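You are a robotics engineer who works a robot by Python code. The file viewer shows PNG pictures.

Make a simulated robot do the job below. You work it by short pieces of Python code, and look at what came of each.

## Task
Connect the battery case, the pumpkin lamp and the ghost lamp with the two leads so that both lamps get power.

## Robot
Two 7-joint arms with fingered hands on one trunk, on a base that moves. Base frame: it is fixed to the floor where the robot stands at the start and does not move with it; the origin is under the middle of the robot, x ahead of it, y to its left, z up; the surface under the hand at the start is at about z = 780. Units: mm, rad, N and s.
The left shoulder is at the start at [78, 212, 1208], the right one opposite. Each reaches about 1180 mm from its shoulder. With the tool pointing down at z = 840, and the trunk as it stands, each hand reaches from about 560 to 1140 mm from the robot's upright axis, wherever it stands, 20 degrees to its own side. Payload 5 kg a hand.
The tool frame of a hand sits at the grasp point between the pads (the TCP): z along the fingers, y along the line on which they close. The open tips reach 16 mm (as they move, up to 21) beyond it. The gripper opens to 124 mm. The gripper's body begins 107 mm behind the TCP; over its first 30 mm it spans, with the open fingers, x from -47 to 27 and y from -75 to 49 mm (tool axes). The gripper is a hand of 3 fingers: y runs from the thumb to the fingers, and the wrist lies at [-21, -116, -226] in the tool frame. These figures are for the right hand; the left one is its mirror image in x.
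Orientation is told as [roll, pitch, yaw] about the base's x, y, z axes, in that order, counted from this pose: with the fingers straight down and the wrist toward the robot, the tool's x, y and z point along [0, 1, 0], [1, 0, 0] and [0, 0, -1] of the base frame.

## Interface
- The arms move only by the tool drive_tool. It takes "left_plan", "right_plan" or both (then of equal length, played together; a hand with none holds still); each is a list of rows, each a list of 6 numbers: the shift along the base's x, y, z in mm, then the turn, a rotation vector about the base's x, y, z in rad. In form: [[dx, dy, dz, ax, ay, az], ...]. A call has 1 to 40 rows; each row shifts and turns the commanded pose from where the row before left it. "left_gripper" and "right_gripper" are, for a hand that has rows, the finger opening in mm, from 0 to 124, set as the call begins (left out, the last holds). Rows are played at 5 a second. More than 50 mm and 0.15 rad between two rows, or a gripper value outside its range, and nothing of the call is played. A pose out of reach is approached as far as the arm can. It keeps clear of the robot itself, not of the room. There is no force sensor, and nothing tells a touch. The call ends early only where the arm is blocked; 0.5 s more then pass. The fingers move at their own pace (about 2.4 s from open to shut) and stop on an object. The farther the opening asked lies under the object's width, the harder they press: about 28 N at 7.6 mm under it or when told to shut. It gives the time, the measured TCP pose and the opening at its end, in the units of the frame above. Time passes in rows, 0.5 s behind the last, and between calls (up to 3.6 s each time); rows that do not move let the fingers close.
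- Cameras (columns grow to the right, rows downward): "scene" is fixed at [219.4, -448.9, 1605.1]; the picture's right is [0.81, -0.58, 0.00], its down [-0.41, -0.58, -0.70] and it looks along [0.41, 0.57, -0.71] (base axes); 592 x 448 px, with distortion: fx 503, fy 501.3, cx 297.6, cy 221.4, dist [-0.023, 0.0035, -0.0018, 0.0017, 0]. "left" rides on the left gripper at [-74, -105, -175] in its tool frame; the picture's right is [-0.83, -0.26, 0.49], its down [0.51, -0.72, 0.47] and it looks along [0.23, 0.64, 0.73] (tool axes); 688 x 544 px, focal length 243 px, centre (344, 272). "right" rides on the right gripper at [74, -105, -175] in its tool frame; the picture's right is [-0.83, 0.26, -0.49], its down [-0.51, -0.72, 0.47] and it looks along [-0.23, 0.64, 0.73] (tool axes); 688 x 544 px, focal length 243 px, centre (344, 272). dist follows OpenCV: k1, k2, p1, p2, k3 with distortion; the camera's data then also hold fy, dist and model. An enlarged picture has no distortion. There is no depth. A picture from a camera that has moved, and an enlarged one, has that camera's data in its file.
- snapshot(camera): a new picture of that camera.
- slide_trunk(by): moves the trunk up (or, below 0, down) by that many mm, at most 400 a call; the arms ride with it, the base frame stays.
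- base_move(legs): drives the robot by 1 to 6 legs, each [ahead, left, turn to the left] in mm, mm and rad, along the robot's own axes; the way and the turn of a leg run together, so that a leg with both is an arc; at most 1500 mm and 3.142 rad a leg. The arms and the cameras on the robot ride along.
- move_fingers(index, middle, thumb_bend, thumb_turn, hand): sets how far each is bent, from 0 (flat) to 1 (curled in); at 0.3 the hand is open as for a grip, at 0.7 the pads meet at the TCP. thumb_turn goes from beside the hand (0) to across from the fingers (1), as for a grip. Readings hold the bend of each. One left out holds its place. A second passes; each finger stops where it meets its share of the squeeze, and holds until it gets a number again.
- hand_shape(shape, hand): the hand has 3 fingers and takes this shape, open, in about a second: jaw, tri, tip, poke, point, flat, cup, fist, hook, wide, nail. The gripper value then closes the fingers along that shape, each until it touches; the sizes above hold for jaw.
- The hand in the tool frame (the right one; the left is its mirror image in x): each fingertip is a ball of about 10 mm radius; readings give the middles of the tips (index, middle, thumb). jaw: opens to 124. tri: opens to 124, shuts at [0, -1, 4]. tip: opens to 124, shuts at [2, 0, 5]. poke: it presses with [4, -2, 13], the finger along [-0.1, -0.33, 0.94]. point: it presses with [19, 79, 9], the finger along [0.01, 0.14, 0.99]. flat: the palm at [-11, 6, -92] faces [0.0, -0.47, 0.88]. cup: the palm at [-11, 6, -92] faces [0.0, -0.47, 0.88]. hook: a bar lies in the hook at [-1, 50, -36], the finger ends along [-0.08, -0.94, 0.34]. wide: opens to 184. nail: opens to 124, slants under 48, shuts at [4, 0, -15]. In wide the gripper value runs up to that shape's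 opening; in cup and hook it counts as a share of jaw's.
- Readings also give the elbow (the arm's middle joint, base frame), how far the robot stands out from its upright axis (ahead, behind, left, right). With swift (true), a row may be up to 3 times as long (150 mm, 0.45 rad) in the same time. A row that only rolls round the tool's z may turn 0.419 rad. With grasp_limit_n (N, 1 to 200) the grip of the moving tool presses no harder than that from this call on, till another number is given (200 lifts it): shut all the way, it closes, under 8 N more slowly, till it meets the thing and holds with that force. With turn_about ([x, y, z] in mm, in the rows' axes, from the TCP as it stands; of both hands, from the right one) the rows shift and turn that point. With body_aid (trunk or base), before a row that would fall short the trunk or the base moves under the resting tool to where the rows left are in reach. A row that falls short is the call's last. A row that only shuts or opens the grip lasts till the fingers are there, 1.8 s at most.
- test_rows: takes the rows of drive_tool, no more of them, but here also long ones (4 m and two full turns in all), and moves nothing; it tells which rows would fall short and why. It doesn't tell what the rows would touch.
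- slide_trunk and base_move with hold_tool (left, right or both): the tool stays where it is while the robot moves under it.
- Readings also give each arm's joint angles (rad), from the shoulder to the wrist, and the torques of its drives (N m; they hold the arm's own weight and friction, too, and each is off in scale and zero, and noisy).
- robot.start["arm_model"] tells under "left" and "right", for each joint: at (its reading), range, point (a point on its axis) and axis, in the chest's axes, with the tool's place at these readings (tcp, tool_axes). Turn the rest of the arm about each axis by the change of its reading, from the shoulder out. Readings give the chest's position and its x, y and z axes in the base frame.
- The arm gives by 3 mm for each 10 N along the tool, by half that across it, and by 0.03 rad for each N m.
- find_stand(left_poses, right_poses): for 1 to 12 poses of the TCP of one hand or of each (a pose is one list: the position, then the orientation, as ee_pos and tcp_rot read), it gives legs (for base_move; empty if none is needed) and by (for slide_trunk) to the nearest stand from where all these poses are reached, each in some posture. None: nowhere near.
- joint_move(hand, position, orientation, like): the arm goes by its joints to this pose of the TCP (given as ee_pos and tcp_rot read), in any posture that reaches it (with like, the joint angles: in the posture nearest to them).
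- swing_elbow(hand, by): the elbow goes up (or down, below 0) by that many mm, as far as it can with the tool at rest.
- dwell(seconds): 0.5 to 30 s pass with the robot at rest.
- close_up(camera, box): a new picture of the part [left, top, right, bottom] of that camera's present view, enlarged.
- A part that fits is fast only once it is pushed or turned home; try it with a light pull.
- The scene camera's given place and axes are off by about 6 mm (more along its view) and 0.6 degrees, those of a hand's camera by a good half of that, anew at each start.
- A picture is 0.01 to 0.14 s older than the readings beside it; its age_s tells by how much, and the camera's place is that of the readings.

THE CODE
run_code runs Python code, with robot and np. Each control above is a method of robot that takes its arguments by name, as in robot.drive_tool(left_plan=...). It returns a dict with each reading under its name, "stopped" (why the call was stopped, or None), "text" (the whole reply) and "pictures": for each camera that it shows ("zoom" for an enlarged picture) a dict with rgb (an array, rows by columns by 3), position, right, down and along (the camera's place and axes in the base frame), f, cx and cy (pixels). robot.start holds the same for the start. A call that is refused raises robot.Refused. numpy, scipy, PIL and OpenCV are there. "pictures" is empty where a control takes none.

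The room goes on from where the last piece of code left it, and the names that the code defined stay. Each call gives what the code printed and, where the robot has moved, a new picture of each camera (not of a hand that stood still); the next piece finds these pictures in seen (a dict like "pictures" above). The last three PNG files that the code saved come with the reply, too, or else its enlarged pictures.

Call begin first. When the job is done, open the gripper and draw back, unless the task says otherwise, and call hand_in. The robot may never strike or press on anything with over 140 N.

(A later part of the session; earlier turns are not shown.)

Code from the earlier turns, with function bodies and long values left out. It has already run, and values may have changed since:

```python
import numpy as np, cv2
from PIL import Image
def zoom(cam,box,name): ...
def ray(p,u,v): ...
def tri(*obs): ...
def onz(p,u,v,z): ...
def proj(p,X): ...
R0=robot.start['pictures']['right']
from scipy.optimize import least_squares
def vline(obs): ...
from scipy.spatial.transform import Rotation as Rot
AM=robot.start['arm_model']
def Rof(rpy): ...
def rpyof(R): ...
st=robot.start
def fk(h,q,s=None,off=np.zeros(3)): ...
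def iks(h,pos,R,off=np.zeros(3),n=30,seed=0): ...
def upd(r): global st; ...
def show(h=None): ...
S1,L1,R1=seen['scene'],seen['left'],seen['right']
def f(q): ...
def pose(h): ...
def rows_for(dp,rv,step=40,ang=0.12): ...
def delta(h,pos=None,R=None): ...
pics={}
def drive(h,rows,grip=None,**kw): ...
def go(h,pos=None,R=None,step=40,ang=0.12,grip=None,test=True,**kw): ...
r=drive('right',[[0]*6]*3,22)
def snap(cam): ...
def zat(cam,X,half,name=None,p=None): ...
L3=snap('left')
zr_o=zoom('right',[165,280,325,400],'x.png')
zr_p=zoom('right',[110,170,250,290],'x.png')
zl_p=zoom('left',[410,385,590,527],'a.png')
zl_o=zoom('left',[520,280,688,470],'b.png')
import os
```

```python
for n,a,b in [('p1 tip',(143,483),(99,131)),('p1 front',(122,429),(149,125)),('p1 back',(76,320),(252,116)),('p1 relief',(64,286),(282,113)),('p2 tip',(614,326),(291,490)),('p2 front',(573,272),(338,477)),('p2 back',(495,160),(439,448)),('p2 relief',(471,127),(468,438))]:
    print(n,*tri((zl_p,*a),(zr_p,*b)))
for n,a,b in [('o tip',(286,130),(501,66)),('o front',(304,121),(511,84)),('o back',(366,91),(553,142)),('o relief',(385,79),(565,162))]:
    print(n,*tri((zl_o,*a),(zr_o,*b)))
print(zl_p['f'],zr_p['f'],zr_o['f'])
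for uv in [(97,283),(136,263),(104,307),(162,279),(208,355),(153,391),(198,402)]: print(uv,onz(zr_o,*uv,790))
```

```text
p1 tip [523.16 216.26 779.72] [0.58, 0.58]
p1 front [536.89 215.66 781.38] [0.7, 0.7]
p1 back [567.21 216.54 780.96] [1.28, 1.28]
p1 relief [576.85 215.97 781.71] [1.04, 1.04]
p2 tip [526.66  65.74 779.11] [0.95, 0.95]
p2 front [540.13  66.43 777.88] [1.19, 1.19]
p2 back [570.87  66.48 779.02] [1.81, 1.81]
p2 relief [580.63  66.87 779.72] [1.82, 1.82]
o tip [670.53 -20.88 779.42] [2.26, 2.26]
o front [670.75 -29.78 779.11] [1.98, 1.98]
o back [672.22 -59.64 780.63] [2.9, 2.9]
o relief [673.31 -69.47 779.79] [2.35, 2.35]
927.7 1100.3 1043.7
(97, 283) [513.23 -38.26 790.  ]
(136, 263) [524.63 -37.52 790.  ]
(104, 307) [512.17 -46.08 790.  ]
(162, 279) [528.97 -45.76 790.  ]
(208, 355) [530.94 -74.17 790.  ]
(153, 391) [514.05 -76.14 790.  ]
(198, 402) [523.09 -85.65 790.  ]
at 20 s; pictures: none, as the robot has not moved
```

```python
F={'usb':[728,246,816],'pin':[735,68,812],'pout':[738,-15,812],'gin':[750,-208,812],'P1':[552,216,780],'P2':[555,66,780],'OB':[671,-45,780],'OU':[521,-60,780]}
views=[]
def visible(h,p,X):
    d=np.array(X)-p['position']
    if d@p['along']<30:return False
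    u,v=proj(p,X)
    if not(25<u<663 and 25<v<519):return False
    if h=='left':u=688-u
    return not(u>330 and v>190)
def grab(h,keys=None,half=57):
    p=snap(h);out={}
    for k in (keys or F):
        if visible(h,p,F[k]): out[k]=zat(h,F[k],half,p=p)
    views.append(dict(h=h,p=p,z=out,pose=pose(h)));return out
for pos,rpy in [([600,-130,1000],[0,0,0.6]),([620,-60,900],[0,0,0]),([640,40,900],[0,0,0.7]),([640,-20,880],[0,-0.3,1.0]),([620,-150,870],[0,-0.3,0.3]),([620,-290,880],[0,-0.2,0.2]),([600,-270,900],[0,0,-0.3]),([560,-120,900],[0,0.1,0.1])]:
    go('right',pos,rpy);o=grab('right');print(pos,list(o),st['right_ee_pos'],st['right_tcp_rot'],st['right_elbow'])
o=grab('left');print(list(o))
def mosaic(ims,cols,name,size=None):
    if size: ims=[cv2.resize(i,size,interpolation=cv2.INTER_AREA) for i in ims]
    H=max(i.shape[0] for i in ims);W=max(i.shape[1] for i in ims);rows=(len(ims)+cols-1)//cols
    M=np.zeros((rows*H,cols*W,3),np.uint8)
    for k,i in enumerate(ims): M[k//cols*H:k//cols*H+i.shape[0],k%cols*W:k%cols*W+i.shape[1]]=i
    Image.fromarray(M).save(name)
mosaic([v['p']['rgb'] for v in views],3,'a.png',(516,408))
```

```text
[600, -130, 1000] ['usb', 'pin', 'pout', 'P1', 'P2', 'OB', 'OU'] [598.0, -131.0, 1000.7] [-0.004, -0.002, 0.602] [312.5, -575.3, 1379.7]
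Traceback (most recent call last):
  File "code14", line 17, in <module>
    go('right',pos,rpy);o=grab('right');print(pos,list(o),st['right_ee_pos'],st['right_tcp_rot'],st['right_elbow'])
    ~~^^^^^^^^^^^^^^^^^
  File "code10", line 6, in go
    if 'every row is in reach' not in t['text']: raise Exception(t['text'])
                                                 ^^^^^^^^^^^^^^^^^^^^^^^^^^
Exception: right hand would fall short: row 6 (row 6: joint 1, 2 at its end (1 is at the shoulder); short by 14.0 mm and 0.07 rad; another posture of the arm reaches the last pose; with body_aid the robot looks for a place from which the rows are in reach)
right fingertips at the last pose, as now bent (base frame): [[641.0, -54.0, 914.0], [616.0, -72.0, 957.0], [598.0, -56.0, 917.0]]
at 21 s; pictures: scene, 056_zoom.png, 057_zoom.png, 058_zoom.png
```

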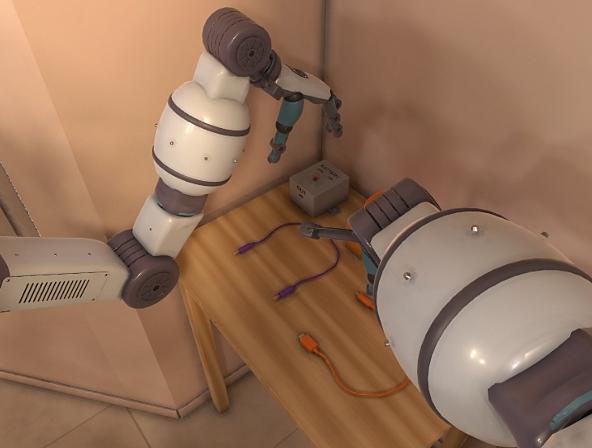

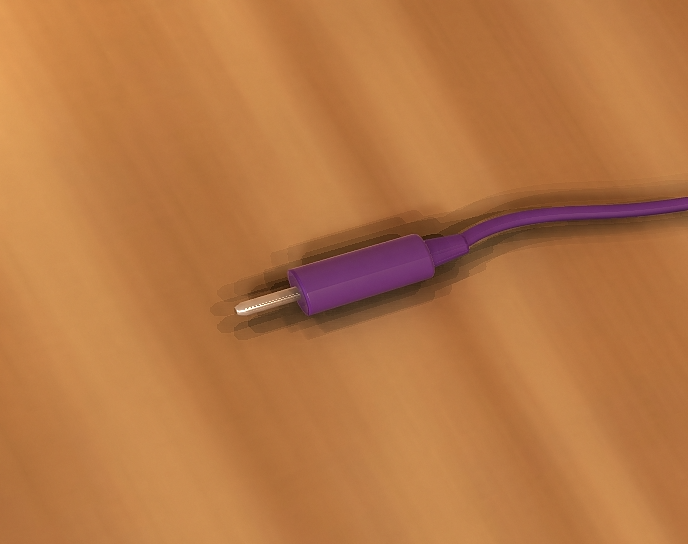

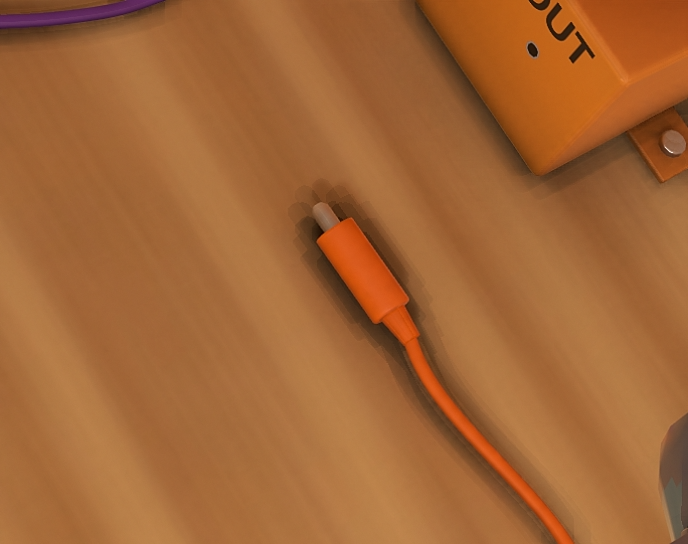

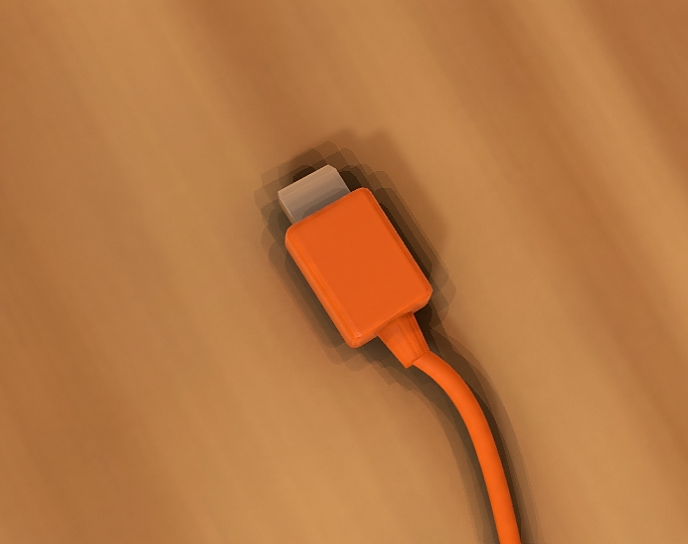

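```python
def margin(h,q):
    lo,hi=np.array(AM[h]['range']).T;return np.minimum(q-lo,hi-q).min()
def listik(h,pos,rpy,off=np.zeros(3),n=24,top=6):
    S=iks(h,np.array(pos,float),Rof(rpy),off=np.array(off,float),n=n)
    S.sort(key=lambda q:-margin(h,q));print(h,pos,rpy,len(S))
    kept=[]
    for q in S:
        if all(np.abs(q-k).max()>0.35 for k in kept):
            kept.append(q);print('   ',q,'m %.2f'%margin(h,q),'elbow',fk(h,q,off=np.array(off,float))[2][3].round())
        if len(kept)>=top:break
    return kept
for pos,y in [((521,-60,775),0),((521,-60,775),3.14),((671,-45,775),0),((671,-45,775),3.14),((555,66,775),1.57),((555,66,775),-1.57),((700,246,805),1.57),((700,68,805),1.57),((720,-208,805),1.57)]:
    listik('right',pos,[0,0,y])
```

```text
right (521, -60, 775) [0, 0, 0] 6
    [ 1.65  0.57 -1.58  2.08  0.49 -1.51  1.55] m 0.43 elbow [ 351. -520. 1031.]
    [ 1.27  0.5  -1.15  2.08  0.3  -1.65  1.22] m 0.35 elbow [ 276. -493.  900.]
    [ 1.75  0.57 -1.69  2.08 -2.62  1.47 -1.51] m 0.24 elbow [ 366. -518. 1064.]
right (521, -60, 775) [0, 0, 3.14] 4
    [ 2.22  0.18 -2.25  1.42 -0.71  1.33  0.85] m 0.32 elbow [ 443. -351. 1248.]
    [ 1.64  0.32 -1.35  1.42  1.72 -1.87 -1.99] m 0.13 elbow [ 391. -408. 1014.]
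    [ 1.53  0.28 -1.18  1.42 -1.55  1.99  1.16] m 0.01 elbow [ 373. -394.  972.]
right (671, -45, 775) [0, 0, 0] 13
    [ 1.92  0.44 -1.79  1.7   0.7  -1.19  1.52] m 0.77 elbow [ 408. -465. 1125.]
    [ 1.58  0.44 -1.35  1.7   0.51 -1.38  1.24] m 0.62 elbow [ 363. -465.  997.]
    [ 1.21  0.26 -0.84  1.7   0.21 -1.53  0.84] m 0.47 elbow [ 285. -389.  862.]
    [ 1.79  0.46 -1.63  1.7  -2.51  1.27 -1.72] m 0.36 elbow [ 393. -472. 1077.]
    [ 0.97 -0.07 -0.41  1.7  -0.14 -1.55  0.4 ] m 0.33 elbow [ 205. -243.  794.]
    [ 2.41  0.13 -2.5   1.7   0.91 -0.74  2.03] m 0.07 elbow [ 430. -333. 1332.]
right (671, -45, 775) [0, 0, 3.14] 4
    [ 2.07 -0.05 -2.28  0.73 -0.64  1.65  0.57] m 0.29 elbow [ 444. -243. 1179.]
    [ 1.86  0.04 -1.64  0.72 -1.25  1.85  0.72] m 0.16 elbow [ 435. -274. 1100.]
    [ 1.77  0.03 -1.37  0.72  1.64 -1.95 -2.4 ] m 0.05 elbow [ 425. -272. 1064.]
right (555, 66, 775) [0, 0, 1.57] 14
    [ 1.87  0.4  -1.72  1.62  1.63 -0.74 -0.46] m 0.81 elbow [ 410. -447. 1106.]
    [ 1.3   0.27 -0.93  1.62  1.14 -1.34 -0.58] m 0.67 elbow [ 314. -389.  890.]
    [ 2.16  0.3  -2.12  1.62  2.03 -0.45 -0.6 ] m 0.44 elbow [ 434. -406. 1223.]
    [ 1.32  0.28 -0.96  1.62 -1.98  1.31  2.57] m 0.43 elbow [ 319. -396.  898.]
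    [ 1.76  0.41 -1.57  1.62 -1.61  0.86  2.68] m 0.32 elbow [ 397. -450. 1062.]
    [ 2.31  0.19 -2.35  1.62 -0.6   0.29  2.18] m 0.21 elbow [ 437. -357. 1288.]
right (555, 66, 775) [0, 0, -1.57] 7
    [ 1.92 -0.05 -1.82  1.34 -1.77  1.94 -0.15] m 0.07 elbow [ 436. -233. 1122.]
    [ 1.91 -0.05 -1.8   1.34  1.35 -1.95  2.99] m 0.02 elbow [ 435. -234. 1116.]
    [ 2.41 -0.39 -2.55  1.34  2.16 -1.32  2.87] m 0.01 elbow [ 388.  -89. 1319.]
right (700, 246, 805) [0, 0, 1.57] 7
    [ 1.88 -0.14 -1.63  0.76 -1.21  0.92  2.28] m 0.27 elbow [ 427. -191. 1110.]
    [ 1.74 -0.15 -1.27  0.76  1.54 -1.07 -0.83] m 0.25 elbow [ 411. -185. 1057.]
    [ 2.01 -0.16 -1.96  0.76  2.34 -0.8  -0.96] m 0.24 elbow [ 432. -180. 1159.]
    [ 2.06 -0.19 -2.09  0.76 -0.61  0.76  2.12] m 0.21 elbow [ 431. -171. 1177.]
    [ 2.2  -0.32 -2.57  0.76  0.11  0.71  1.82] m 0.00 elbow [ 416. -122. 1230.]
right (700, 68, 805) [0, 0, 1.57] 8
    [ 1.77  0.24 -1.41  1.15  1.71 -1.03 -0.81] m 0.64 elbow [ 419. -370. 1066.]
    [ 2.    0.23 -1.85  1.15  2.14 -0.8  -0.92] m 0.63 elbow [ 440. -365. 1160.]
    [ 1.59  0.18 -1.07  1.15 -1.72  1.23  2.33] m 0.58 elbow [ 395. -346.  997.]
    [ 1.57  0.17 -1.03  1.15  1.38 -1.26 -0.82] m 0.57 elbow [ 391. -341.  988.]
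    [ 1.4   0.01 -0.63  1.15  1.03 -1.49 -0.91] m 0.41 elbow [ 356. -276.  926.]
    [ 2.23  0.1  -2.31  1.15 -0.33  0.63  1.88] m 0.26 elbow [ 445. -313. 1254.]
right (720, -208, 805) [0, 0, 1.57] 10
    [ 1.54  0.55 -0.97  1.23 -1.54  1.35  2.05] m 0.66 elbow [ 342. -515. 1006.]
    [ 1.5   0.52 -0.88  1.23  1.54 -1.4  -1.09] m 0.61 elbow [ 339. -505.  990.]
    [ 1.35  0.36 -0.5   1.23  1.24 -1.62 -1.13] m 0.39 elbow [ 327. -443.  928.]
    [ 2.24  0.5  -2.31  1.23 -0.38  0.81  1.63] m 0.26 elbow [ 399. -498. 1252.]
    [-1.04  2.56  1.13  1.23  2.42 -0.89 -1.33] m 0.01 elbow [ 385. -528. 1198.]
    [ 2.26 -0.4   2.35  1.23 -1.51 -1.42 -2.39] m 0.01 elbow [ 417. -131. 1262.]
at 21 s; pictures: none, as the robot has not moved
```

```python
def iknear(h,pos,R,q0,w=3.0,off=np.zeros(3)):
    if np.shape(R)==(3,):R=Rof(R)
    lo,hi=np.array(AM[h]['range']).T;q0=np.clip(q0,lo+1e-3,hi-1e-3)
    def f(q):
        t,Rt,_=fk(h,q,off=off);return np.r_[t-pos,300*Rot.from_matrix(Rt@R.T).as_rotvec(),w*(q-q0)]
    r=least_squares(f,q0,bounds=(lo,hi));return r.x,np.linalg.norm(r.fun[:6])
FAN=np.array([683,-571,1084.])
def segd(a,b,c):
    t=np.clip((c-a)@(b-a)/((b-a)@(b-a)),0,1);return np.linalg.norm(a+t*(b-a)-c)
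def sweep(h,qa,qb,n=9):
    for s in np.linspace(0,1,n):
        q=np.array(qa)*(1-s)+np.array(qb)*s;t,R,P=fk(h,q)
        print('%.2f'%s,'tcp',t.round(),'wrist',P[5].round(),'elbow',P[3].round(),'fan %.0f'%(min(segd(P[4],P[5],FAN),segd(P[5],t,FAN))-116),rpyof(R))
qb,e=iknear('right',np.array([600,-100,1000.]),[0,0,0.6],np.array([2.0,0.5,-1.7,1.9,1.2,-1.2,0.8]));print(qb,e)
sweep('right',st['right_joint angles'],qb)
```

```text
[ 2.11  0.75 -1.56  2.    1.17 -1.09  0.75] 0.010524753217899422
0.00 tcp [ 598. -130. 1002.] wrist [ 514. -213. 1227.] elbow [ 313. -577. 1382.] fan 261 [-0.  -0.   0.6]
0.12 tcp [ 634. -348. 1062.] wrist [ 509. -377. 1282.] elbow [ 195. -656. 1423.] fan 112 [-0.13 -0.05  0.29]
0.25 tcp [ 605. -516. 1086.] wrist [ 466. -517. 1300.] elbow [  83. -718. 1397.] fan -20 [-0.11 -0.1   0.03]
0.38 tcp [ 564. -598. 1054.] wrist [ 424. -603. 1266.] elbow [  11. -757. 1319.] fan 10 [ 0.03 -0.1  -0.15]
0.50 tcp [ 555. -582.  994.] wrist [ 418. -619. 1205.] elbow [   1. -771. 1219.] fan 41 [ 0.19 -0.05 -0.2 ]
0.62 tcp [ 579. -484.  951.] wrist [ 452. -563. 1158.] elbow [  55. -758. 1135.] fan 55 [ 0.31 -0.02 -0.09]
0.75 tcp [ 607. -341.  949.] wrist [ 499. -451. 1152.] elbow [ 152. -722. 1099.] fan 99 [ 0.35 -0.02  0.11]
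0.88 tcp [ 612. -199.  973.] wrist [ 526. -314. 1183.] elbow [ 260. -664. 1128.] fan 167 [ 0.25 -0.03  0.37]
1.00 tcp [ 600. -100. 1000.] wrist [ 516. -183. 1226.] elbow [ 343. -591. 1217.] fan 196 [-0.   0.   0.6]
at 21 s; pictures: none, as the robot has not moved
```

```python
for pos,rpy in [([420,-380,1050],[0,0,0.6]),([380,-420,1080],[0,0,0.3]),([330,-450,1080],[0,0,0.3])]:
    qa,e=iknear('right',np.array(pos,float),rpy,np.array(st['right_joint angles']));print(pos,qa,e)
    qb,e=iknear('right',np.array(pos,float),rpy,np.array([1.9,1.1,-1.5,2.2,1.2,-1.4,0.8]));print(qb,e)
    sweep('right',qa,qb,7)
    print(robot.test_rows(right_plan=rows_for(*delta('right',pos,rpy)))['text'][:200])
```

```text
[420, -380, 1050] [-0.39  1.61  1.08  2.38  1.54 -1.05  0.29] 0.054157440873138764
[ 2.04  1.53 -1.34  2.38  1.53 -1.08  0.29] 0.0504277724727169
0.00 tcp [ 420. -380. 1050.] wrist [ 336. -463. 1276.] elbow [  20. -769. 1226.] fan 211 [-0.   0.   0.6]
0.17 tcp [ 418. -389. 1050.] wrist [ 333. -470. 1276.] elbow [  11. -770. 1226.] fan 207 [-0.    0.    0.58]
0.33 tcp [ 417. -394. 1050.] wrist [ 331. -475. 1275.] elbow [   5. -770. 1222.] fan 205 [ 0.   -0.    0.57]
0.50 tcp [ 417. -394. 1049.] wrist [ 330. -476. 1274.] elbow [   4. -770. 1215.] fan 206 [ 0.01 -0.01  0.56]
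0.67 tcp [ 417. -390. 1048.] wrist [ 331. -474. 1273.] elbow [   8. -770. 1211.] fan 207 [ 0.01 -0.01  0.57]
0.83 tcp [ 419. -384. 1049.] wrist [ 334. -469. 1273.] elbow [  14. -770. 1210.] fan 209 [ 0.01 -0.01  0.59]
1.00 tcp [ 420. -380. 1050.] wrist [ 336. -463. 1276.] elbow [  22. -769. 1214.] fan 211 [-0.   0.   0.6]
every row is in reach
right fingertips at the last pose, as now bent (base frame): [[435.0, -363.0, 1064.0], [425.0, -392.0, 1107.0], [401.0, -389.0, 1067.0]]
[380, -420, 1080] [ 0.73  2.31 -0.31  2.47  1.67 -0.41  0.57] 0.1479130634437434
[ 2.12  1.66 -1.31  2.47  1.47 -1.2   0.57] 0.03730500069241933
0.00 tcp [ 380. -420. 1080.] wrist [ 276. -474. 1306.] elbow [ -67. -652. 1524.] fan 223 [-0.   0.   0.3]
0.17 tcp [ 367. -456. 1087.] wrist [ 253. -507. 1308.] elbow [-120. -687. 1466.] fan 220 [ 0.02 -0.03  0.21]
0.33 tcp [ 358. -472. 1084.] wrist [ 240. -526. 1302.] elbow [-149. -717. 1399.] fan 223 [ 0.06 -0.05  0.16]
0.50 tcp [ 356. -471. 1076.] wrist [ 238. -531. 1293.] elbow [-151. -740. 1332.] fan 226 [ 0.09 -0.05  0.15]
0.67 tcp [ 361. -458. 1071.] wrist [ 246. -523. 1289.] elbow [-130. -757. 1275.] fan 225 [ 0.1  -0.04  0.18]
0.83 tcp [ 370. -439. 1072.] wrist [ 261. -503. 1292.] elbow [ -90. -767. 1235.] fan 224 [ 0.07 -0.02  0.24]
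1.00 tcp [ 380. -420. 1080.] wrist [ 276. -475. 1306.] elbow [ -41. -772. 1217.] fan 223 [-0.   0.   0.3]
every row is in reach
right fingertips at the last pose, as now bent (base frame): [[399.0, -408.0, 1094.0], [380.0, -433.0, 1137.0], [358.0, -422.0, 1097.0]]
[330, -450, 1080] [ 0.94  2.35 -0.53  2.51  1.86 -0.41  0.29] 5.0729299504935295
[ 2.18  1.82 -1.34  2.51  1.57 -1.19  0.44] 5.0367758171780395
0.00 tcp [ 333. -452. 1081.] wrist [ 231. -508. 1307.] elbow [-135. -646. 1515.] fan 254 [0.01 0.01 0.3 ]
0.17 tcp [ 320. -471. 1083.] wrist [ 213. -529. 1307.] elbow [-178. -675. 1457.] fan 261 [ 0.04 -0.01  0.25]
0.33 tcp [ 312. -479. 1080.] wrist [ 203. -541. 1301.] elbow [-200. -701. 1395.] fan 266 [ 0.07 -0.02  0.23]
0.50 tcp [ 310. -478. 1075.] wrist [ 201. -544. 1295.] elbow [-202. -723. 1333.] fan 268 [ 0.09 -0.02  0.22]
0.67 tcp [ 314. -471. 1072.] wrist [ 207. -539. 1293.] elbow [-187. -741. 1278.] fan 266 [ 0.09 -0.02  0.24]
0.83 tcp [ 322. -461. 1074.] wrist [ 218. -527. 1296.] elbow [-157. -754. 1236.] fan 261 [ 0.06 -0.01  0.27]
1.00 tcp [ 333. -452. 1081.] wrist [ 231. -509. 1307.] elbow [-118. -764. 1209.] fan 254 [0.01 0.01 0.3 ]
right hand would fall short: row 10, 11 (row 10: joint 4 at its end (1 is at the shoulder); short by 10.0 mm and 0.017 rad; the last pose is in reach with the trunk moved by -50.0 mm; with body_aid th
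at 21 s; pictures: scene
```

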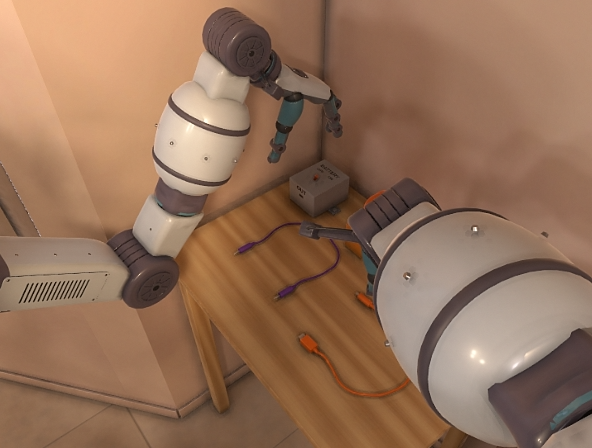

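```python
go('right',[480,-330,1050],[0,0,0.3]);show('right')
for rpy in [[0,0,-1.2],[0,-0.3,-1.0],[0,0,-0.9]]:
    t=robot.test_rows(right_plan=rows_for(*delta('right',[470,-400,1050],rpy)))['text'];print(rpy,t[:150])
    if 'every row' in t:
        go('right',[470,-400,1050],rpy);break
show('right')
```

```text
right [ 480.4 -330.2 1049.2] [0.004, -0.001, 0.296] gap 21.7 elbow [112.1, -737.3, 1322.1] q [-0.234, 1.899, 0.836, 2.346, 1.3, -0.979, 0.881]
[0, 0, -1.2] every row is in reach
right fingertips at the last pose, as now bent (base frame): [[482.0, -417.0, 1065.0], [456.0, -400.0, 1108.0], [464.0, -378.0, 
right [ 468.4 -400.7 1051.1] [0.0, 0.002, -1.198] gap 21.7 elbow [193.0, -674.0, 1396.4] q [-0.281, 2.169, 0.848, 2.299, 1.398, -1.733, 2.36]
at 26 s; pictures: scene, right
```

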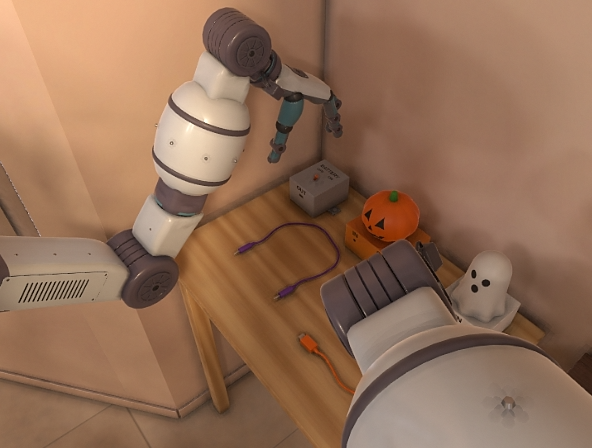

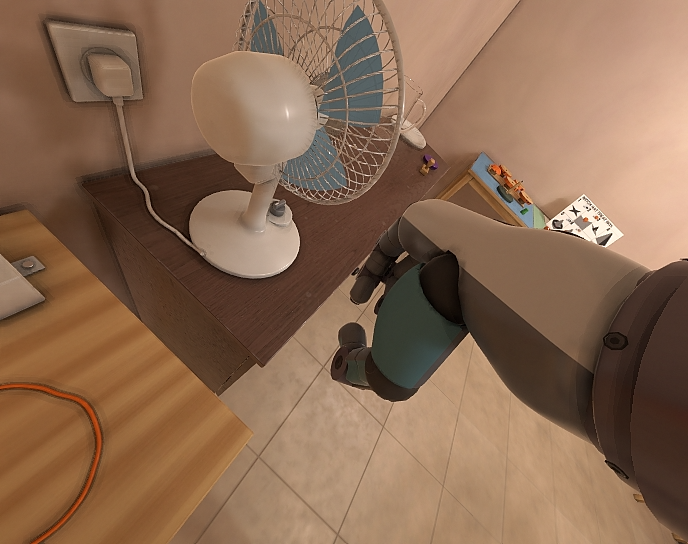

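```python
R4=seen['right']
print('knob',tri((R0,448,443),(R1,449,397),(R4,279,207)))
for uv in [(192,85),(215,100),(250,52),(245,160),(320,110)]:
    o,d=ray(R4,*uv);print(uv,[ (o+d*(y-o[1])/d[1]).round() for y in (-400,-450,-500)])
go('right',[420,-380,1050],[0,0,0.6]);show('right')
qb,e=iknear('right',np.array([420,-380,1050.]),[0,0,0.6],np.array([1.9,1.1,-1.5,2.2,1.2,-1.4,0.8]))
sweep('right',st['right_joint angles'],qb,5)
```

```text
knob (array([ 689.17, -591.46,  867.8 ]), [4.68, 3.42, 5.04])
(192, 85) [array([ 674., -400., 1109.]), array([ 745., -450., 1061.]), array([ 816., -500., 1013.])]
(215, 100) [array([ 651., -400., 1115.]), array([ 712., -450., 1070.]), array([ 774., -500., 1025.])]
(250, 52) [array([ 628., -400., 1159.]), array([ 680., -450., 1132.]), array([ 732., -500., 1104.])]
(245, 160) [array([ 614., -400., 1096.]), array([ 661., -450., 1044.]), array([ 708., -500.,  991.])]
(320, 110) [array([ 574., -400., 1166.]), array([ 604., -450., 1141.]), array([ 635., -500., 1117.])]
right [ 421.  -378.2 1049.2] [-0.001, 0.0, 0.6] gap 21.7 elbow [20.4, -768.2, 1235.7] q [-0.101, 1.623, 0.778, 2.377, 1.541, -1.026, 0.291]
0.00 tcp [ 422. -379. 1049.] wrist [ 337. -462. 1275.] elbow [  20. -768. 1234.] fan 210 [-0.  -0.   0.6]
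0.25 tcp [ 419. -392. 1049.] wrist [ 332. -473. 1275.] elbow [   6. -770. 1228.] fan 205 [-0.   -0.    0.57]
0.50 tcp [ 417. -394. 1048.] wrist [ 331. -477. 1273.] elbow [   3. -770. 1218.] fan 205 [ 0.01 -0.01  0.56]
0.75 tcp [ 418. -387. 1048.] wrist [ 333. -472. 1272.] elbow [  10. -770. 1211.] fan 208 [ 0.01 -0.01  0.58]
1.00 tcp [ 420. -380. 1050.] wrist [ 336. -463. 1276.] elbow [  22. -769. 1214.] fan 211 [-0.   0.   0.6]
at 30 s; pictures: scene, right
```

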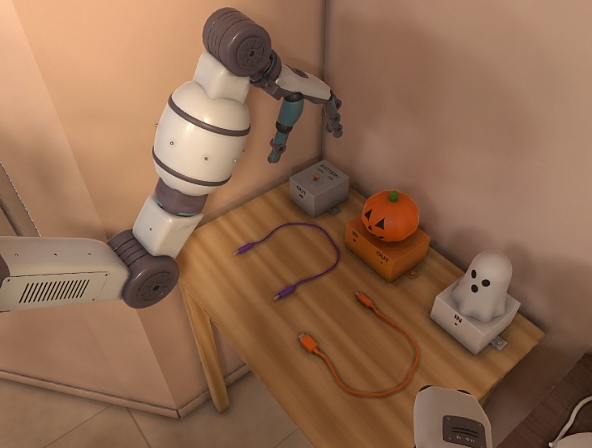

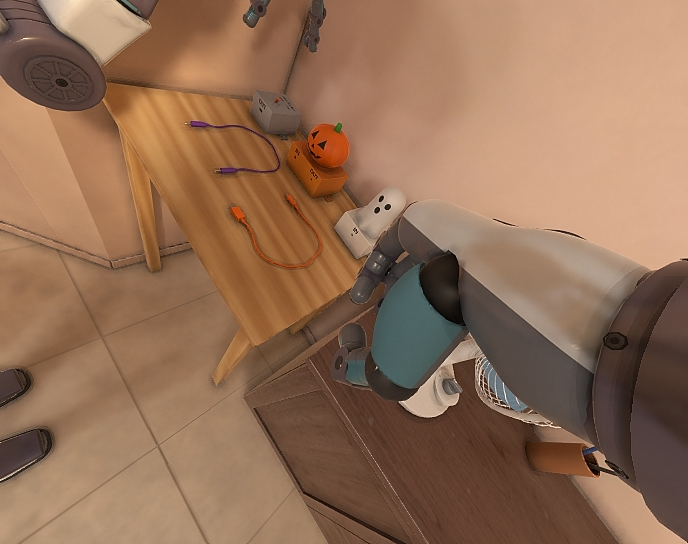

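```python
r=upd(robot.joint_move(hand='right',position=[420,-380,1050],orientation=[0,0,0.6],like=[float(x) for x in qb]));show('right')
CMD={'right':[np.array([420,-380,1050.]),Rof([0,0,0.6])],'left':list(pose('left'))}
def delta(h,pos=None,R=None):
    p,Rc=CMD[h]
    dp=np.zeros(3) if pos is None else np.array(pos,float)-p
    if R is not None and np.shape(R)==(3,): R=Rof(R)
    rv=np.zeros(3) if R is None else Rot.from_matrix(R@Rc.T).as_rotvec()
    return dp,rv
def drive(h,rows,grip=None,**kw):
    a={h+'_plan':[list(map(float,x)) for x in rows]}
    if grip is not None:a[h+'_gripper']=grip
    r=upd(robot.drive_tool(**a,**kw));pics.update(r.get('pictures',{}))
    if r['stopped']: CMD[h]=list(pose(h))
    else:
        for x in rows:
            CMD[h]=[CMD[h][0]+np.array(x[:3]),Rot.from_rotvec(x[3:]).as_matrix()@CMD[h][1]]
    return r
def show(h=None):
    for k in ([h] if h else ['left','right']):
        print(k,'cmd',CMD[k][0],np.round(rpyof(CMD[k][1]),3).tolist(),'read',np.array(st[k+'_ee_pos']),np.round(st[k+'_tcp_rot'],3).tolist(),'gap',st[k+'_finger_gap'],'elbow',np.round(st[k+'_elbow']),'q',np.array(st[k+'_joint angles']))
if not r['stopped']:
    go('right',[560,-150,980],[0,0,0.5]);show('right')
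```

```text
right [ 420.3 -380.8 1053.6] [-0.001, -0.005, 0.601] gap 21.7 elbow [19.1, -771.3, 1220.8] q [-0.646, 1.604, 1.351, 2.377, 1.545, -1.059, 0.281]
right cmd [ 560. -150.  980.] [0.0, 0.0, 0.5] read [ 561.4 -146.6  980.5] [0.002, -0.005, 0.499] gap 21.7 elbow [ 303. -629. 1275.] q [-0.83  2.29  1.3   2.14  1.1  -0.98  0.98]
at 41 s; pictures: scene, right
```

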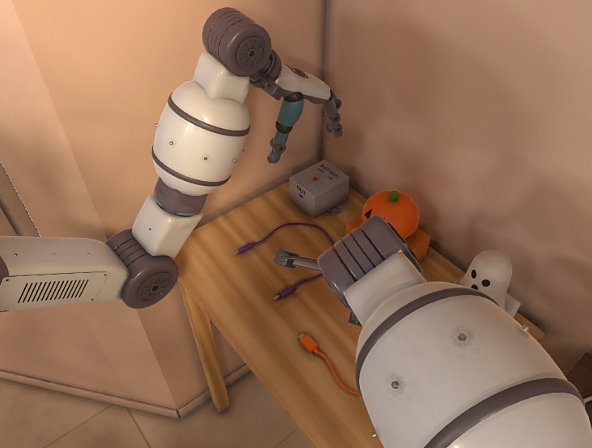

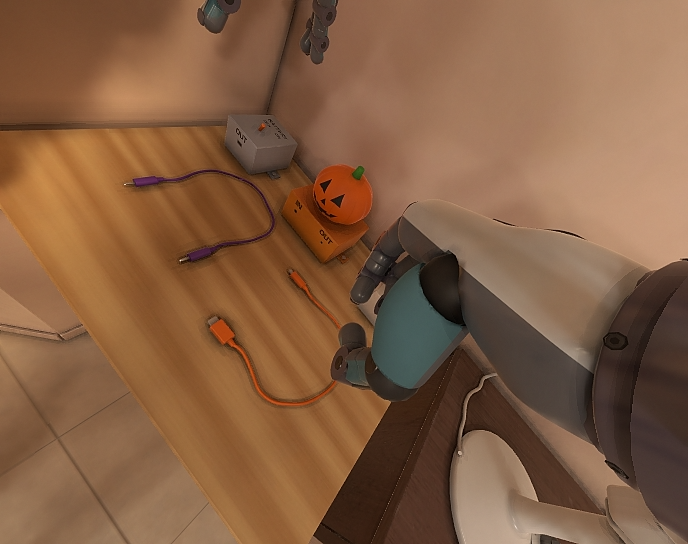

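```python
go('right',[420,-380,1050],[0,0,0.6]);show('right')
tp=np.array([450,-270,1000.])
qb,e=iknear('right',tp,[0,0,0.6],np.array([1.6,1.0,-1.2,2.2,1.2,-1.4,0.6]));print(qb,e)
sweep('right',st['right_joint angles'],qb,7)
```

```text
right cmd [ 420. -380. 1050.] [0.0, 0.0, 0.6] read [ 421.2 -379.8 1047.5] [-0.005, -0.006, 0.604] gap 21.7 elbow [  19. -768. 1221.] q [-0.63  1.61  1.31  2.38  1.53 -1.05  0.28]
[ 1.65  1.23 -1.05  2.4   1.23 -1.2   0.57] 0.018565631765960697
0.00 tcp [ 422. -380. 1050.] wrist [ 337. -463. 1275.] elbow [  20. -768. 1222.] fan 209 [-0.   -0.01  0.6 ]
0.17 tcp [ 418. -406. 1038.] wrist [ 327. -483. 1263.] elbow [  -5. -770. 1205.] fan 199 [ 0.01 -0.    0.51]
0.33 tcp [ 418. -411. 1023.] wrist [ 324. -490. 1246.] elbow [ -12. -769. 1174.] fan 200 [ 0.04 -0.01  0.45]
0.50 tcp [ 423. -390. 1009.] wrist [ 330. -478. 1229.] elbow [   4. -765. 1140.] fan 207 [ 0.08 -0.02  0.43]
0.67 tcp [ 433. -352. 1000.] wrist [ 343. -447. 1218.] elbow [  43. -756. 1118.] fan 220 [ 0.1  -0.03  0.47]
0.83 tcp [ 443. -307.  998.] wrist [ 357. -402. 1218.] elbow [  95. -745. 1117.] fan 240 [ 0.08 -0.03  0.53]
1.00 tcp [ 450. -270. 1000.] wrist [ 366. -353. 1226.] elbow [ 149. -731. 1146.] fan 262 [-0.   0.   0.6]
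at 43 s; pictures: scene, right
```

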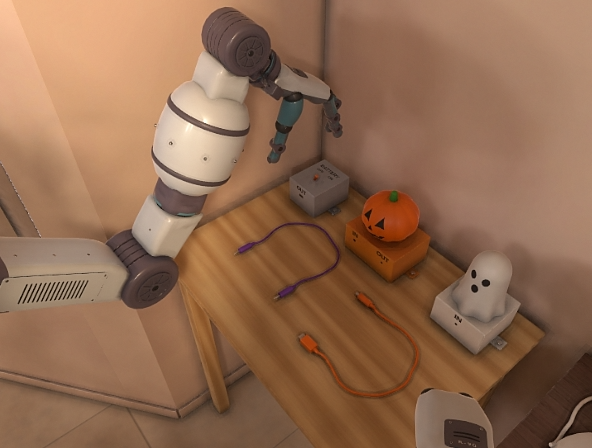

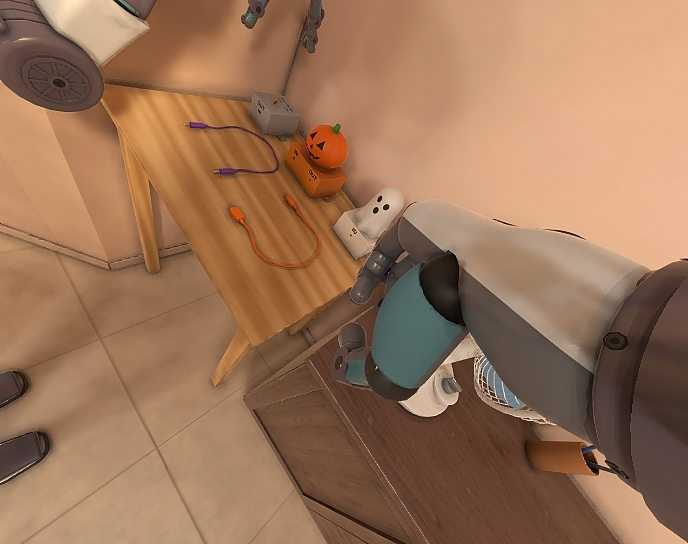

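```python
r=upd(robot.joint_move(hand='right',position=[450,-270,1000],orientation=[0,0,0.6],like=[float(x) for x in qb]))
CMD['right']=[np.array([450,-270,1000.]),Rof([0,0,0.6])];show('right');print(r['text'][-300:])
```

```text
right cmd [ 450. -270. 1000.] [0.0, 0.0, 0.6] read [ 449.9 -269.5  999.5] [0.002, 0.002, 0.6] gap 21.7 elbow [ 154. -728. 1138.] q [ 1.59  1.21 -0.98  2.4   1.22 -1.22  0.56]
0.19]
right_elbow: [153.5, -728.0, 1137.5]
trunk travel left (down, up): [-402.0, 161.0]
robot x, y, heading: [-110.6, -77.4, -0.001]
stands out: [889.0, 269.0, 355.0, 735.0]
chest position: [-49.3, -79.9, 1220.9]
chest axes: [[0.8719, 0.0013, -0.4897], [-0.0015, 1.0, 0.0], [0.4897, 0.0007, 0.8719]]
at 52 s; pictures: scene, right
```

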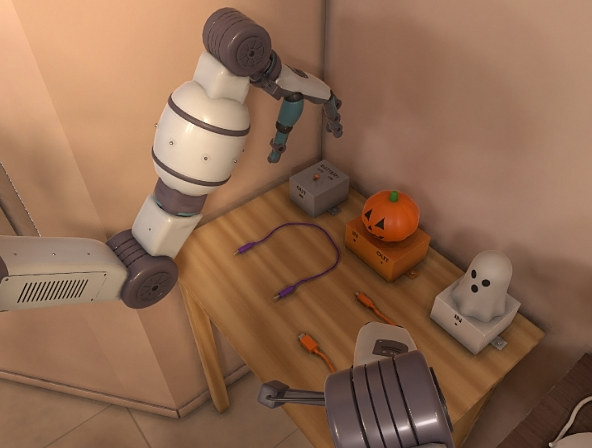

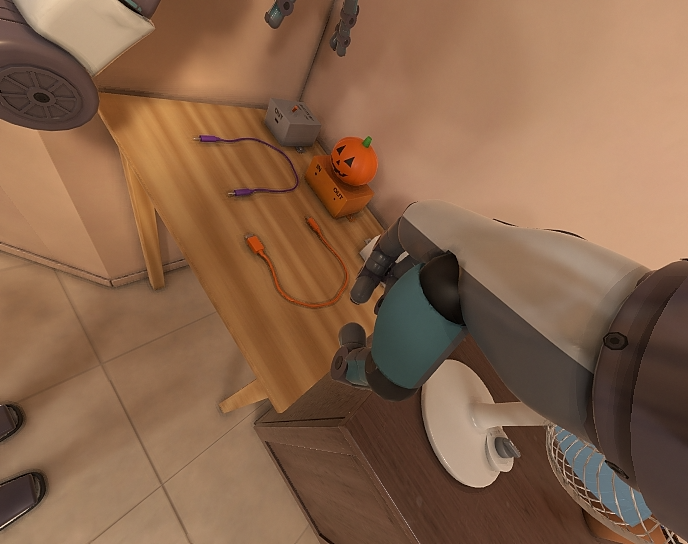

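```python
views=[]
def grab(h,keys=None,half=57):
    p=snap(h);out={}
    for k in (keys or F):
        if visible(h,p,F[k]): out[k]=zat(h,F[k],half,p=p)
    views.append(dict(h=h,p=p,z=out,pose=pose(h),cmd=[c.copy() for c in CMD[h]],q=st[h+'_joint angles']));return out
for pos,rpy in [([580,-130,960],[0,0,0.6]),([620,-60,900],[0,0,0]),([640,20,880],[0,0,0.7]),([640,-30,860],[0,-0.3,1.0]),([620,-150,870],[0,-0.3,0.3]),([620,-290,880],[0,-0.2,0.2]),([600,-270,900],[0,0,-0.3]),([560,-120,900],[0,0.1,0.1])]:
    try: r=go('right',pos,rpy)
    except Exception as e: print(pos,e);continue
    if r['stopped']:break
    o=grab('right');print(list(o));show('right')
o=grab('left');print(list(o))
def mosaic(ims,cols,name,size=None):
    if size: ims=[cv2.resize(i,size,interpolation=cv2.INTER_AREA) for i in ims]
    H=max(i.shape[0] for i in ims);W=max(i.shape[1] for i in ims);rows=(len(ims)+cols-1)//cols
    M=np.zeros((rows*H,cols*W,3),np.uint8)
    for k,i in enumerate(ims): M[k//cols*H:k//cols*H+i.shape[0],k%cols*W:k%cols*W+i.shape[1]]=i
    Image.fromarray(M).save(name)
mosaic([v['p']['rgb'] for v in views],3,'a.png',(516,408))
```

```text
['usb', 'pin', 'P1', 'P2', 'OB', 'OU']
right cmd [ 580. -130.  960.] [0.0, 0.0, 0.6] read [ 581.9 -129.9  959.3] [0.002, 0.004, 0.6] gap 21.7 elbow [ 314. -598. 1076.] q [ 1.67  0.77 -1.12  2.06  1.02 -1.3   0.6 ]
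['usb', 'pin', 'pout', 'P2', 'OB', 'OU']
right cmd [620. -60. 900.] [0.0, 0.0, 0.0] read [620.9 -59.1 899.5] [0.002, -0.002, -0.002] gap 21.7 elbow [ 369. -493. 1025.] q [ 1.63  0.5  -1.21  1.94  0.61 -1.63  1.23]
['usb', 'P1', 'P2', 'OU']
right cmd [640.  20. 880.] [0.0, 0.0, 0.7] read [640.3  21.4 878.9] [-0.001, -0.001, 0.699] gap 21.7 elbow [ 382. -469. 1039.] q [ 1.67  0.45 -1.26  1.76  0.89 -1.19  0.55]
['usb', 'P1', 'P2', 'OU']
right cmd [640. -30. 860.] [-0.0, -0.3, 1.0] read [640.3 -30.9 860. ] [-0.006, -0.301, 1.003] gap 21.7 elbow [ 316. -561. 1014.] q [ 1.55  0.67 -1.22  1.82  1.09 -0.72  0.09]
['usb', 'pin', 'pout', 'P2', 'OB', 'OU']
right cmd [ 620. -150.  870.] [0.0, -0.3, 0.3] read [ 621.  -148.6  872.2] [0.0, -0.306, 0.294] gap 21.7 elbow [ 245. -602.  974.] q [ 1.33  0.77 -1.03  2.11  0.37 -1.16  0.92]
['pin', 'pout', 'gin', 'OB']
right cmd [ 620. -290.  880.] [-0.0, -0.2, 0.2] read [ 621.2 -289.6  879.2] [0.003, -0.206, 0.203] gap 21.7 elbow [ 187. -681. 1031.] q [ 1.33  1.01 -0.96  2.11  0.61 -1.09  0.86]
['pout', 'gin', 'OB']
right cmd [ 600. -270.  900.] [0.0, 0.0, -0.3] read [ 599.4 -270.5  898.8] [0.002, -0.001, -0.303] gap 21.7 elbow [ 256. -621. 1008.] q [ 1.42  0.81 -0.95  2.1   0.58 -1.71  1.25]
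['usb', 'pin', 'pout', 'P2', 'OB', 'OU']
right cmd [ 560. -120.  900.] [0.0, 0.1, 0.1] read [ 560.1 -119.1  900. ] [-0.006, 0.099, 0.097] gap 21.7 elbow [ 317. -539.  992.] q [ 1.49  0.61 -1.03  2.09  0.7  -1.7   1.06]
['usb', 'pin', 'pout', 'gin', 'P1', 'P2', 'OB']
at 64 s; pictures: scene, right, a.png
```

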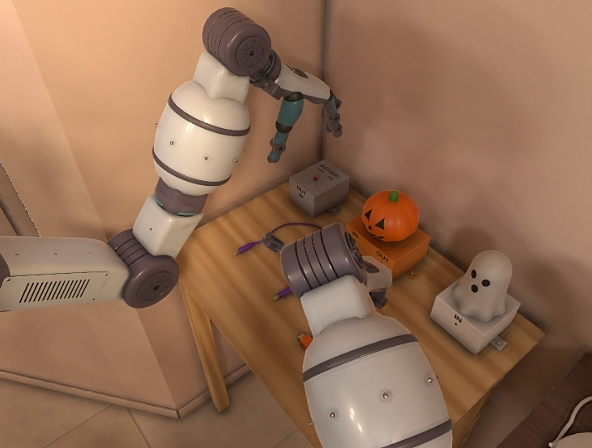

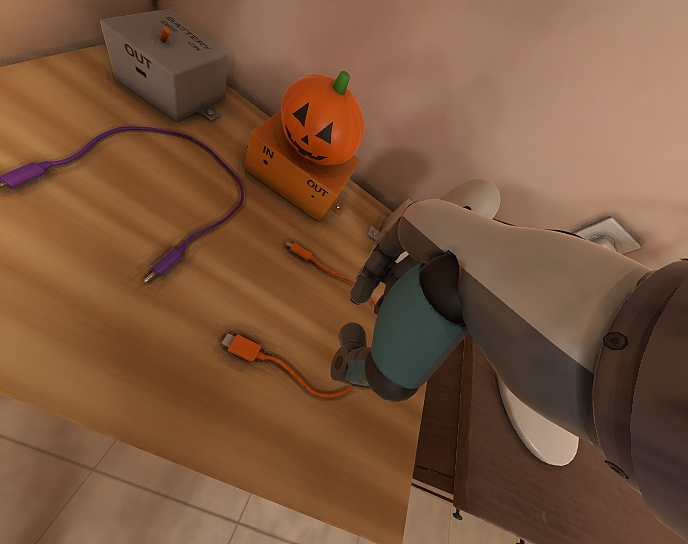

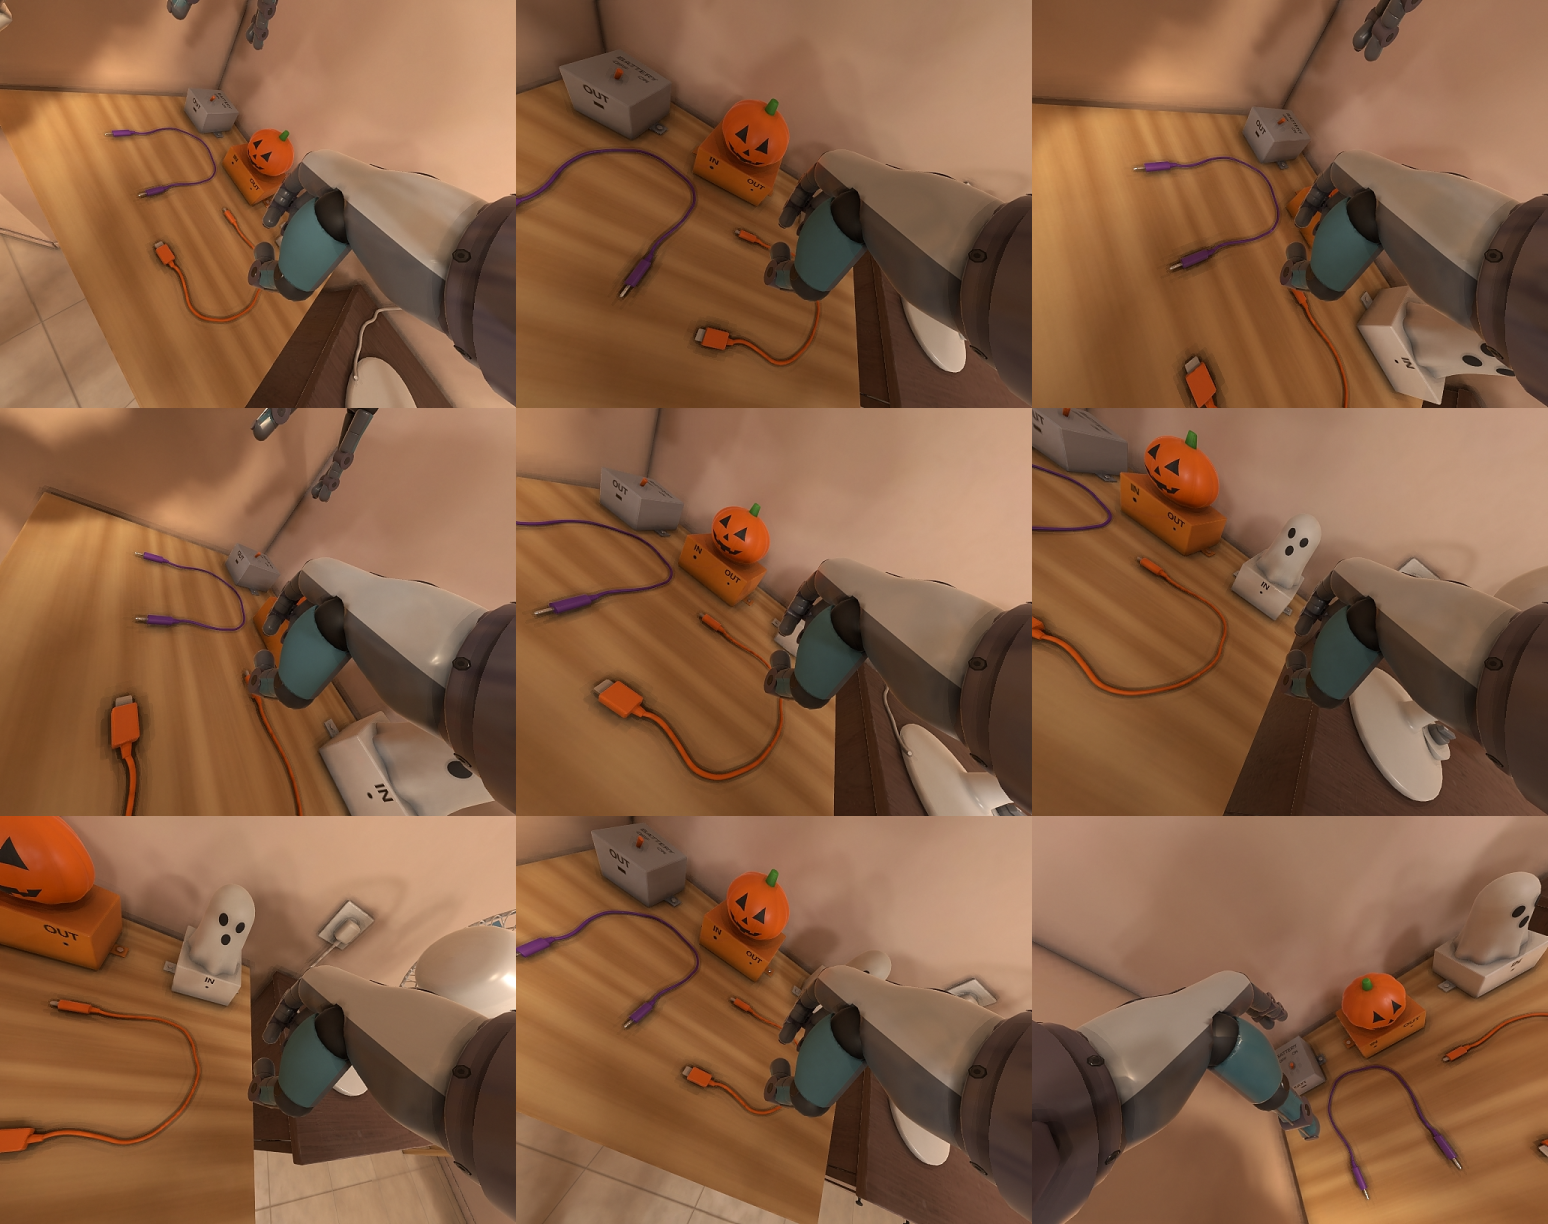

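```python
from scipy import ndimage as ndi
def holes(z,uv0,amin=20,amax=4000):
    g=z['rgb'][...,0].astype(float);g=ndi.gaussian_filter(g,0.7)
    bg=cv2.medianBlur(z['rgb'][...,0],61).astype(float)
    m=g<0.62*bg
    lab,n=ndi.label(m);c=[]
    for i in range(1,n+1):
        yy,xx=np.nonzero(lab==i)
        if not amin<len(xx)<amax:continue
        pts=np.c_[xx,yy].astype(np.float32);ha=cv2.contourArea(cv2.convexHull(pts))+1e-6
        if len(xx)/ha<0.95:continue
        c.append((np.hypot(xx.mean()-uv0[0],yy.mean()-uv0[1]),xx.mean(),yy.mean(),len(xx)))
    return sorted(c)
def body(z,X,col):
    im=z['rgb'].astype(float);r,g,b=im[...,0],im[...,1],im[...,2]
    m=(b>1.25*g) if col=='p' else (r>2.05*g)&(r>90)
    d=(np.array(X)-z['position'])@z['along'];k=int(7.5*z['f']/d)|1
    m=ndi.binary_fill_holes(cv2.morphologyEx(m.astype(np.uint8),cv2.MORPH_CLOSE,np.ones((3,3))))
    m=cv2.morphologyEx(m.astype(np.uint8),cv2.MORPH_OPEN,cv2.getStructuringElement(cv2.MORPH_ELLIPSE,(k,k)))
    lab,n=ndi.label(m);uv0=proj(z,X);c=[]
    for i in range(1,n+1):
        yy,xx=np.nonzero(lab==i);c.append((np.hypot(xx.mean()-uv0[0],yy.mean()-uv0[1]),xx.mean(),yy.mean(),len(xx)))
    return sorted(c)
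F.update(usb=[728,248,812],pin=[735,68,808],pout=[738,-15,808],gin=[750,-208,808])
tiles=[];OBS=[]
for i,v in enumerate(views):
    for k,z in v['z'].items():
        c=holes(z,proj(z,F[k])) if k.islower() else body(z,F[k],'p' if k[0]=='P' else 'o')
        if not c:print('none',i,k);continue
        _,u,w,a=c[0];OBS.append((i,k,u,w))
        im=cv2.copyMakeBorder(z['rgb'],100,100,100,100,0).copy();cv2.drawMarker(im,(int(round(u))+100,int(round(w))+100),(0,255,0),0,8)
        t=im[int(w)+20:int(w)+180,int(u)+20:int(u)+180].copy();cv2.putText(t,'%d %s'%(i,k),(2,14),0,.5,(255,255,255));tiles.append(t)
mosaic(tiles,9,'a.png')
for k in F:
    print(k,*tri(*[(views[i]['z'][k],u,w) for i,kk,u,w in OBS if kk==k]))
```

```text
usb [727.73 245.1  820.45] [0.39, 2.35, 1.98, 2.06, 1.61, 1.48, 2.61]
pin [736.71  65.86 819.81] [0.85, 3.3, 0.75, 1.17, 1.37, 4.26]
pout [740.31 -14.46 819.44] [3.69, 1.37, 1.42, 2.88, 1.1, 4.96]
gin [ 750.62 -203.82  816.76] [3.17, 3.53, 3.58]
P1 [553.2  213.02 786.13] [1.59, 1.07, 0.73, 1.58]
P2 [556.61  62.63 785.19] [0.39, 3.91, 2.24, 2.8, 1.08, 1.99, 3.63]
OB [668.97 -50.28 787.65] [1.37, 3.67, 0.65, 1.47, 2.59, 0.86, 4.11]
OU [521.33 -63.74 789.5 ] [0.61, 2.89, 3.09, 2.33, 1.29, 1.99]
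at 64 s; pictures: a.png
```

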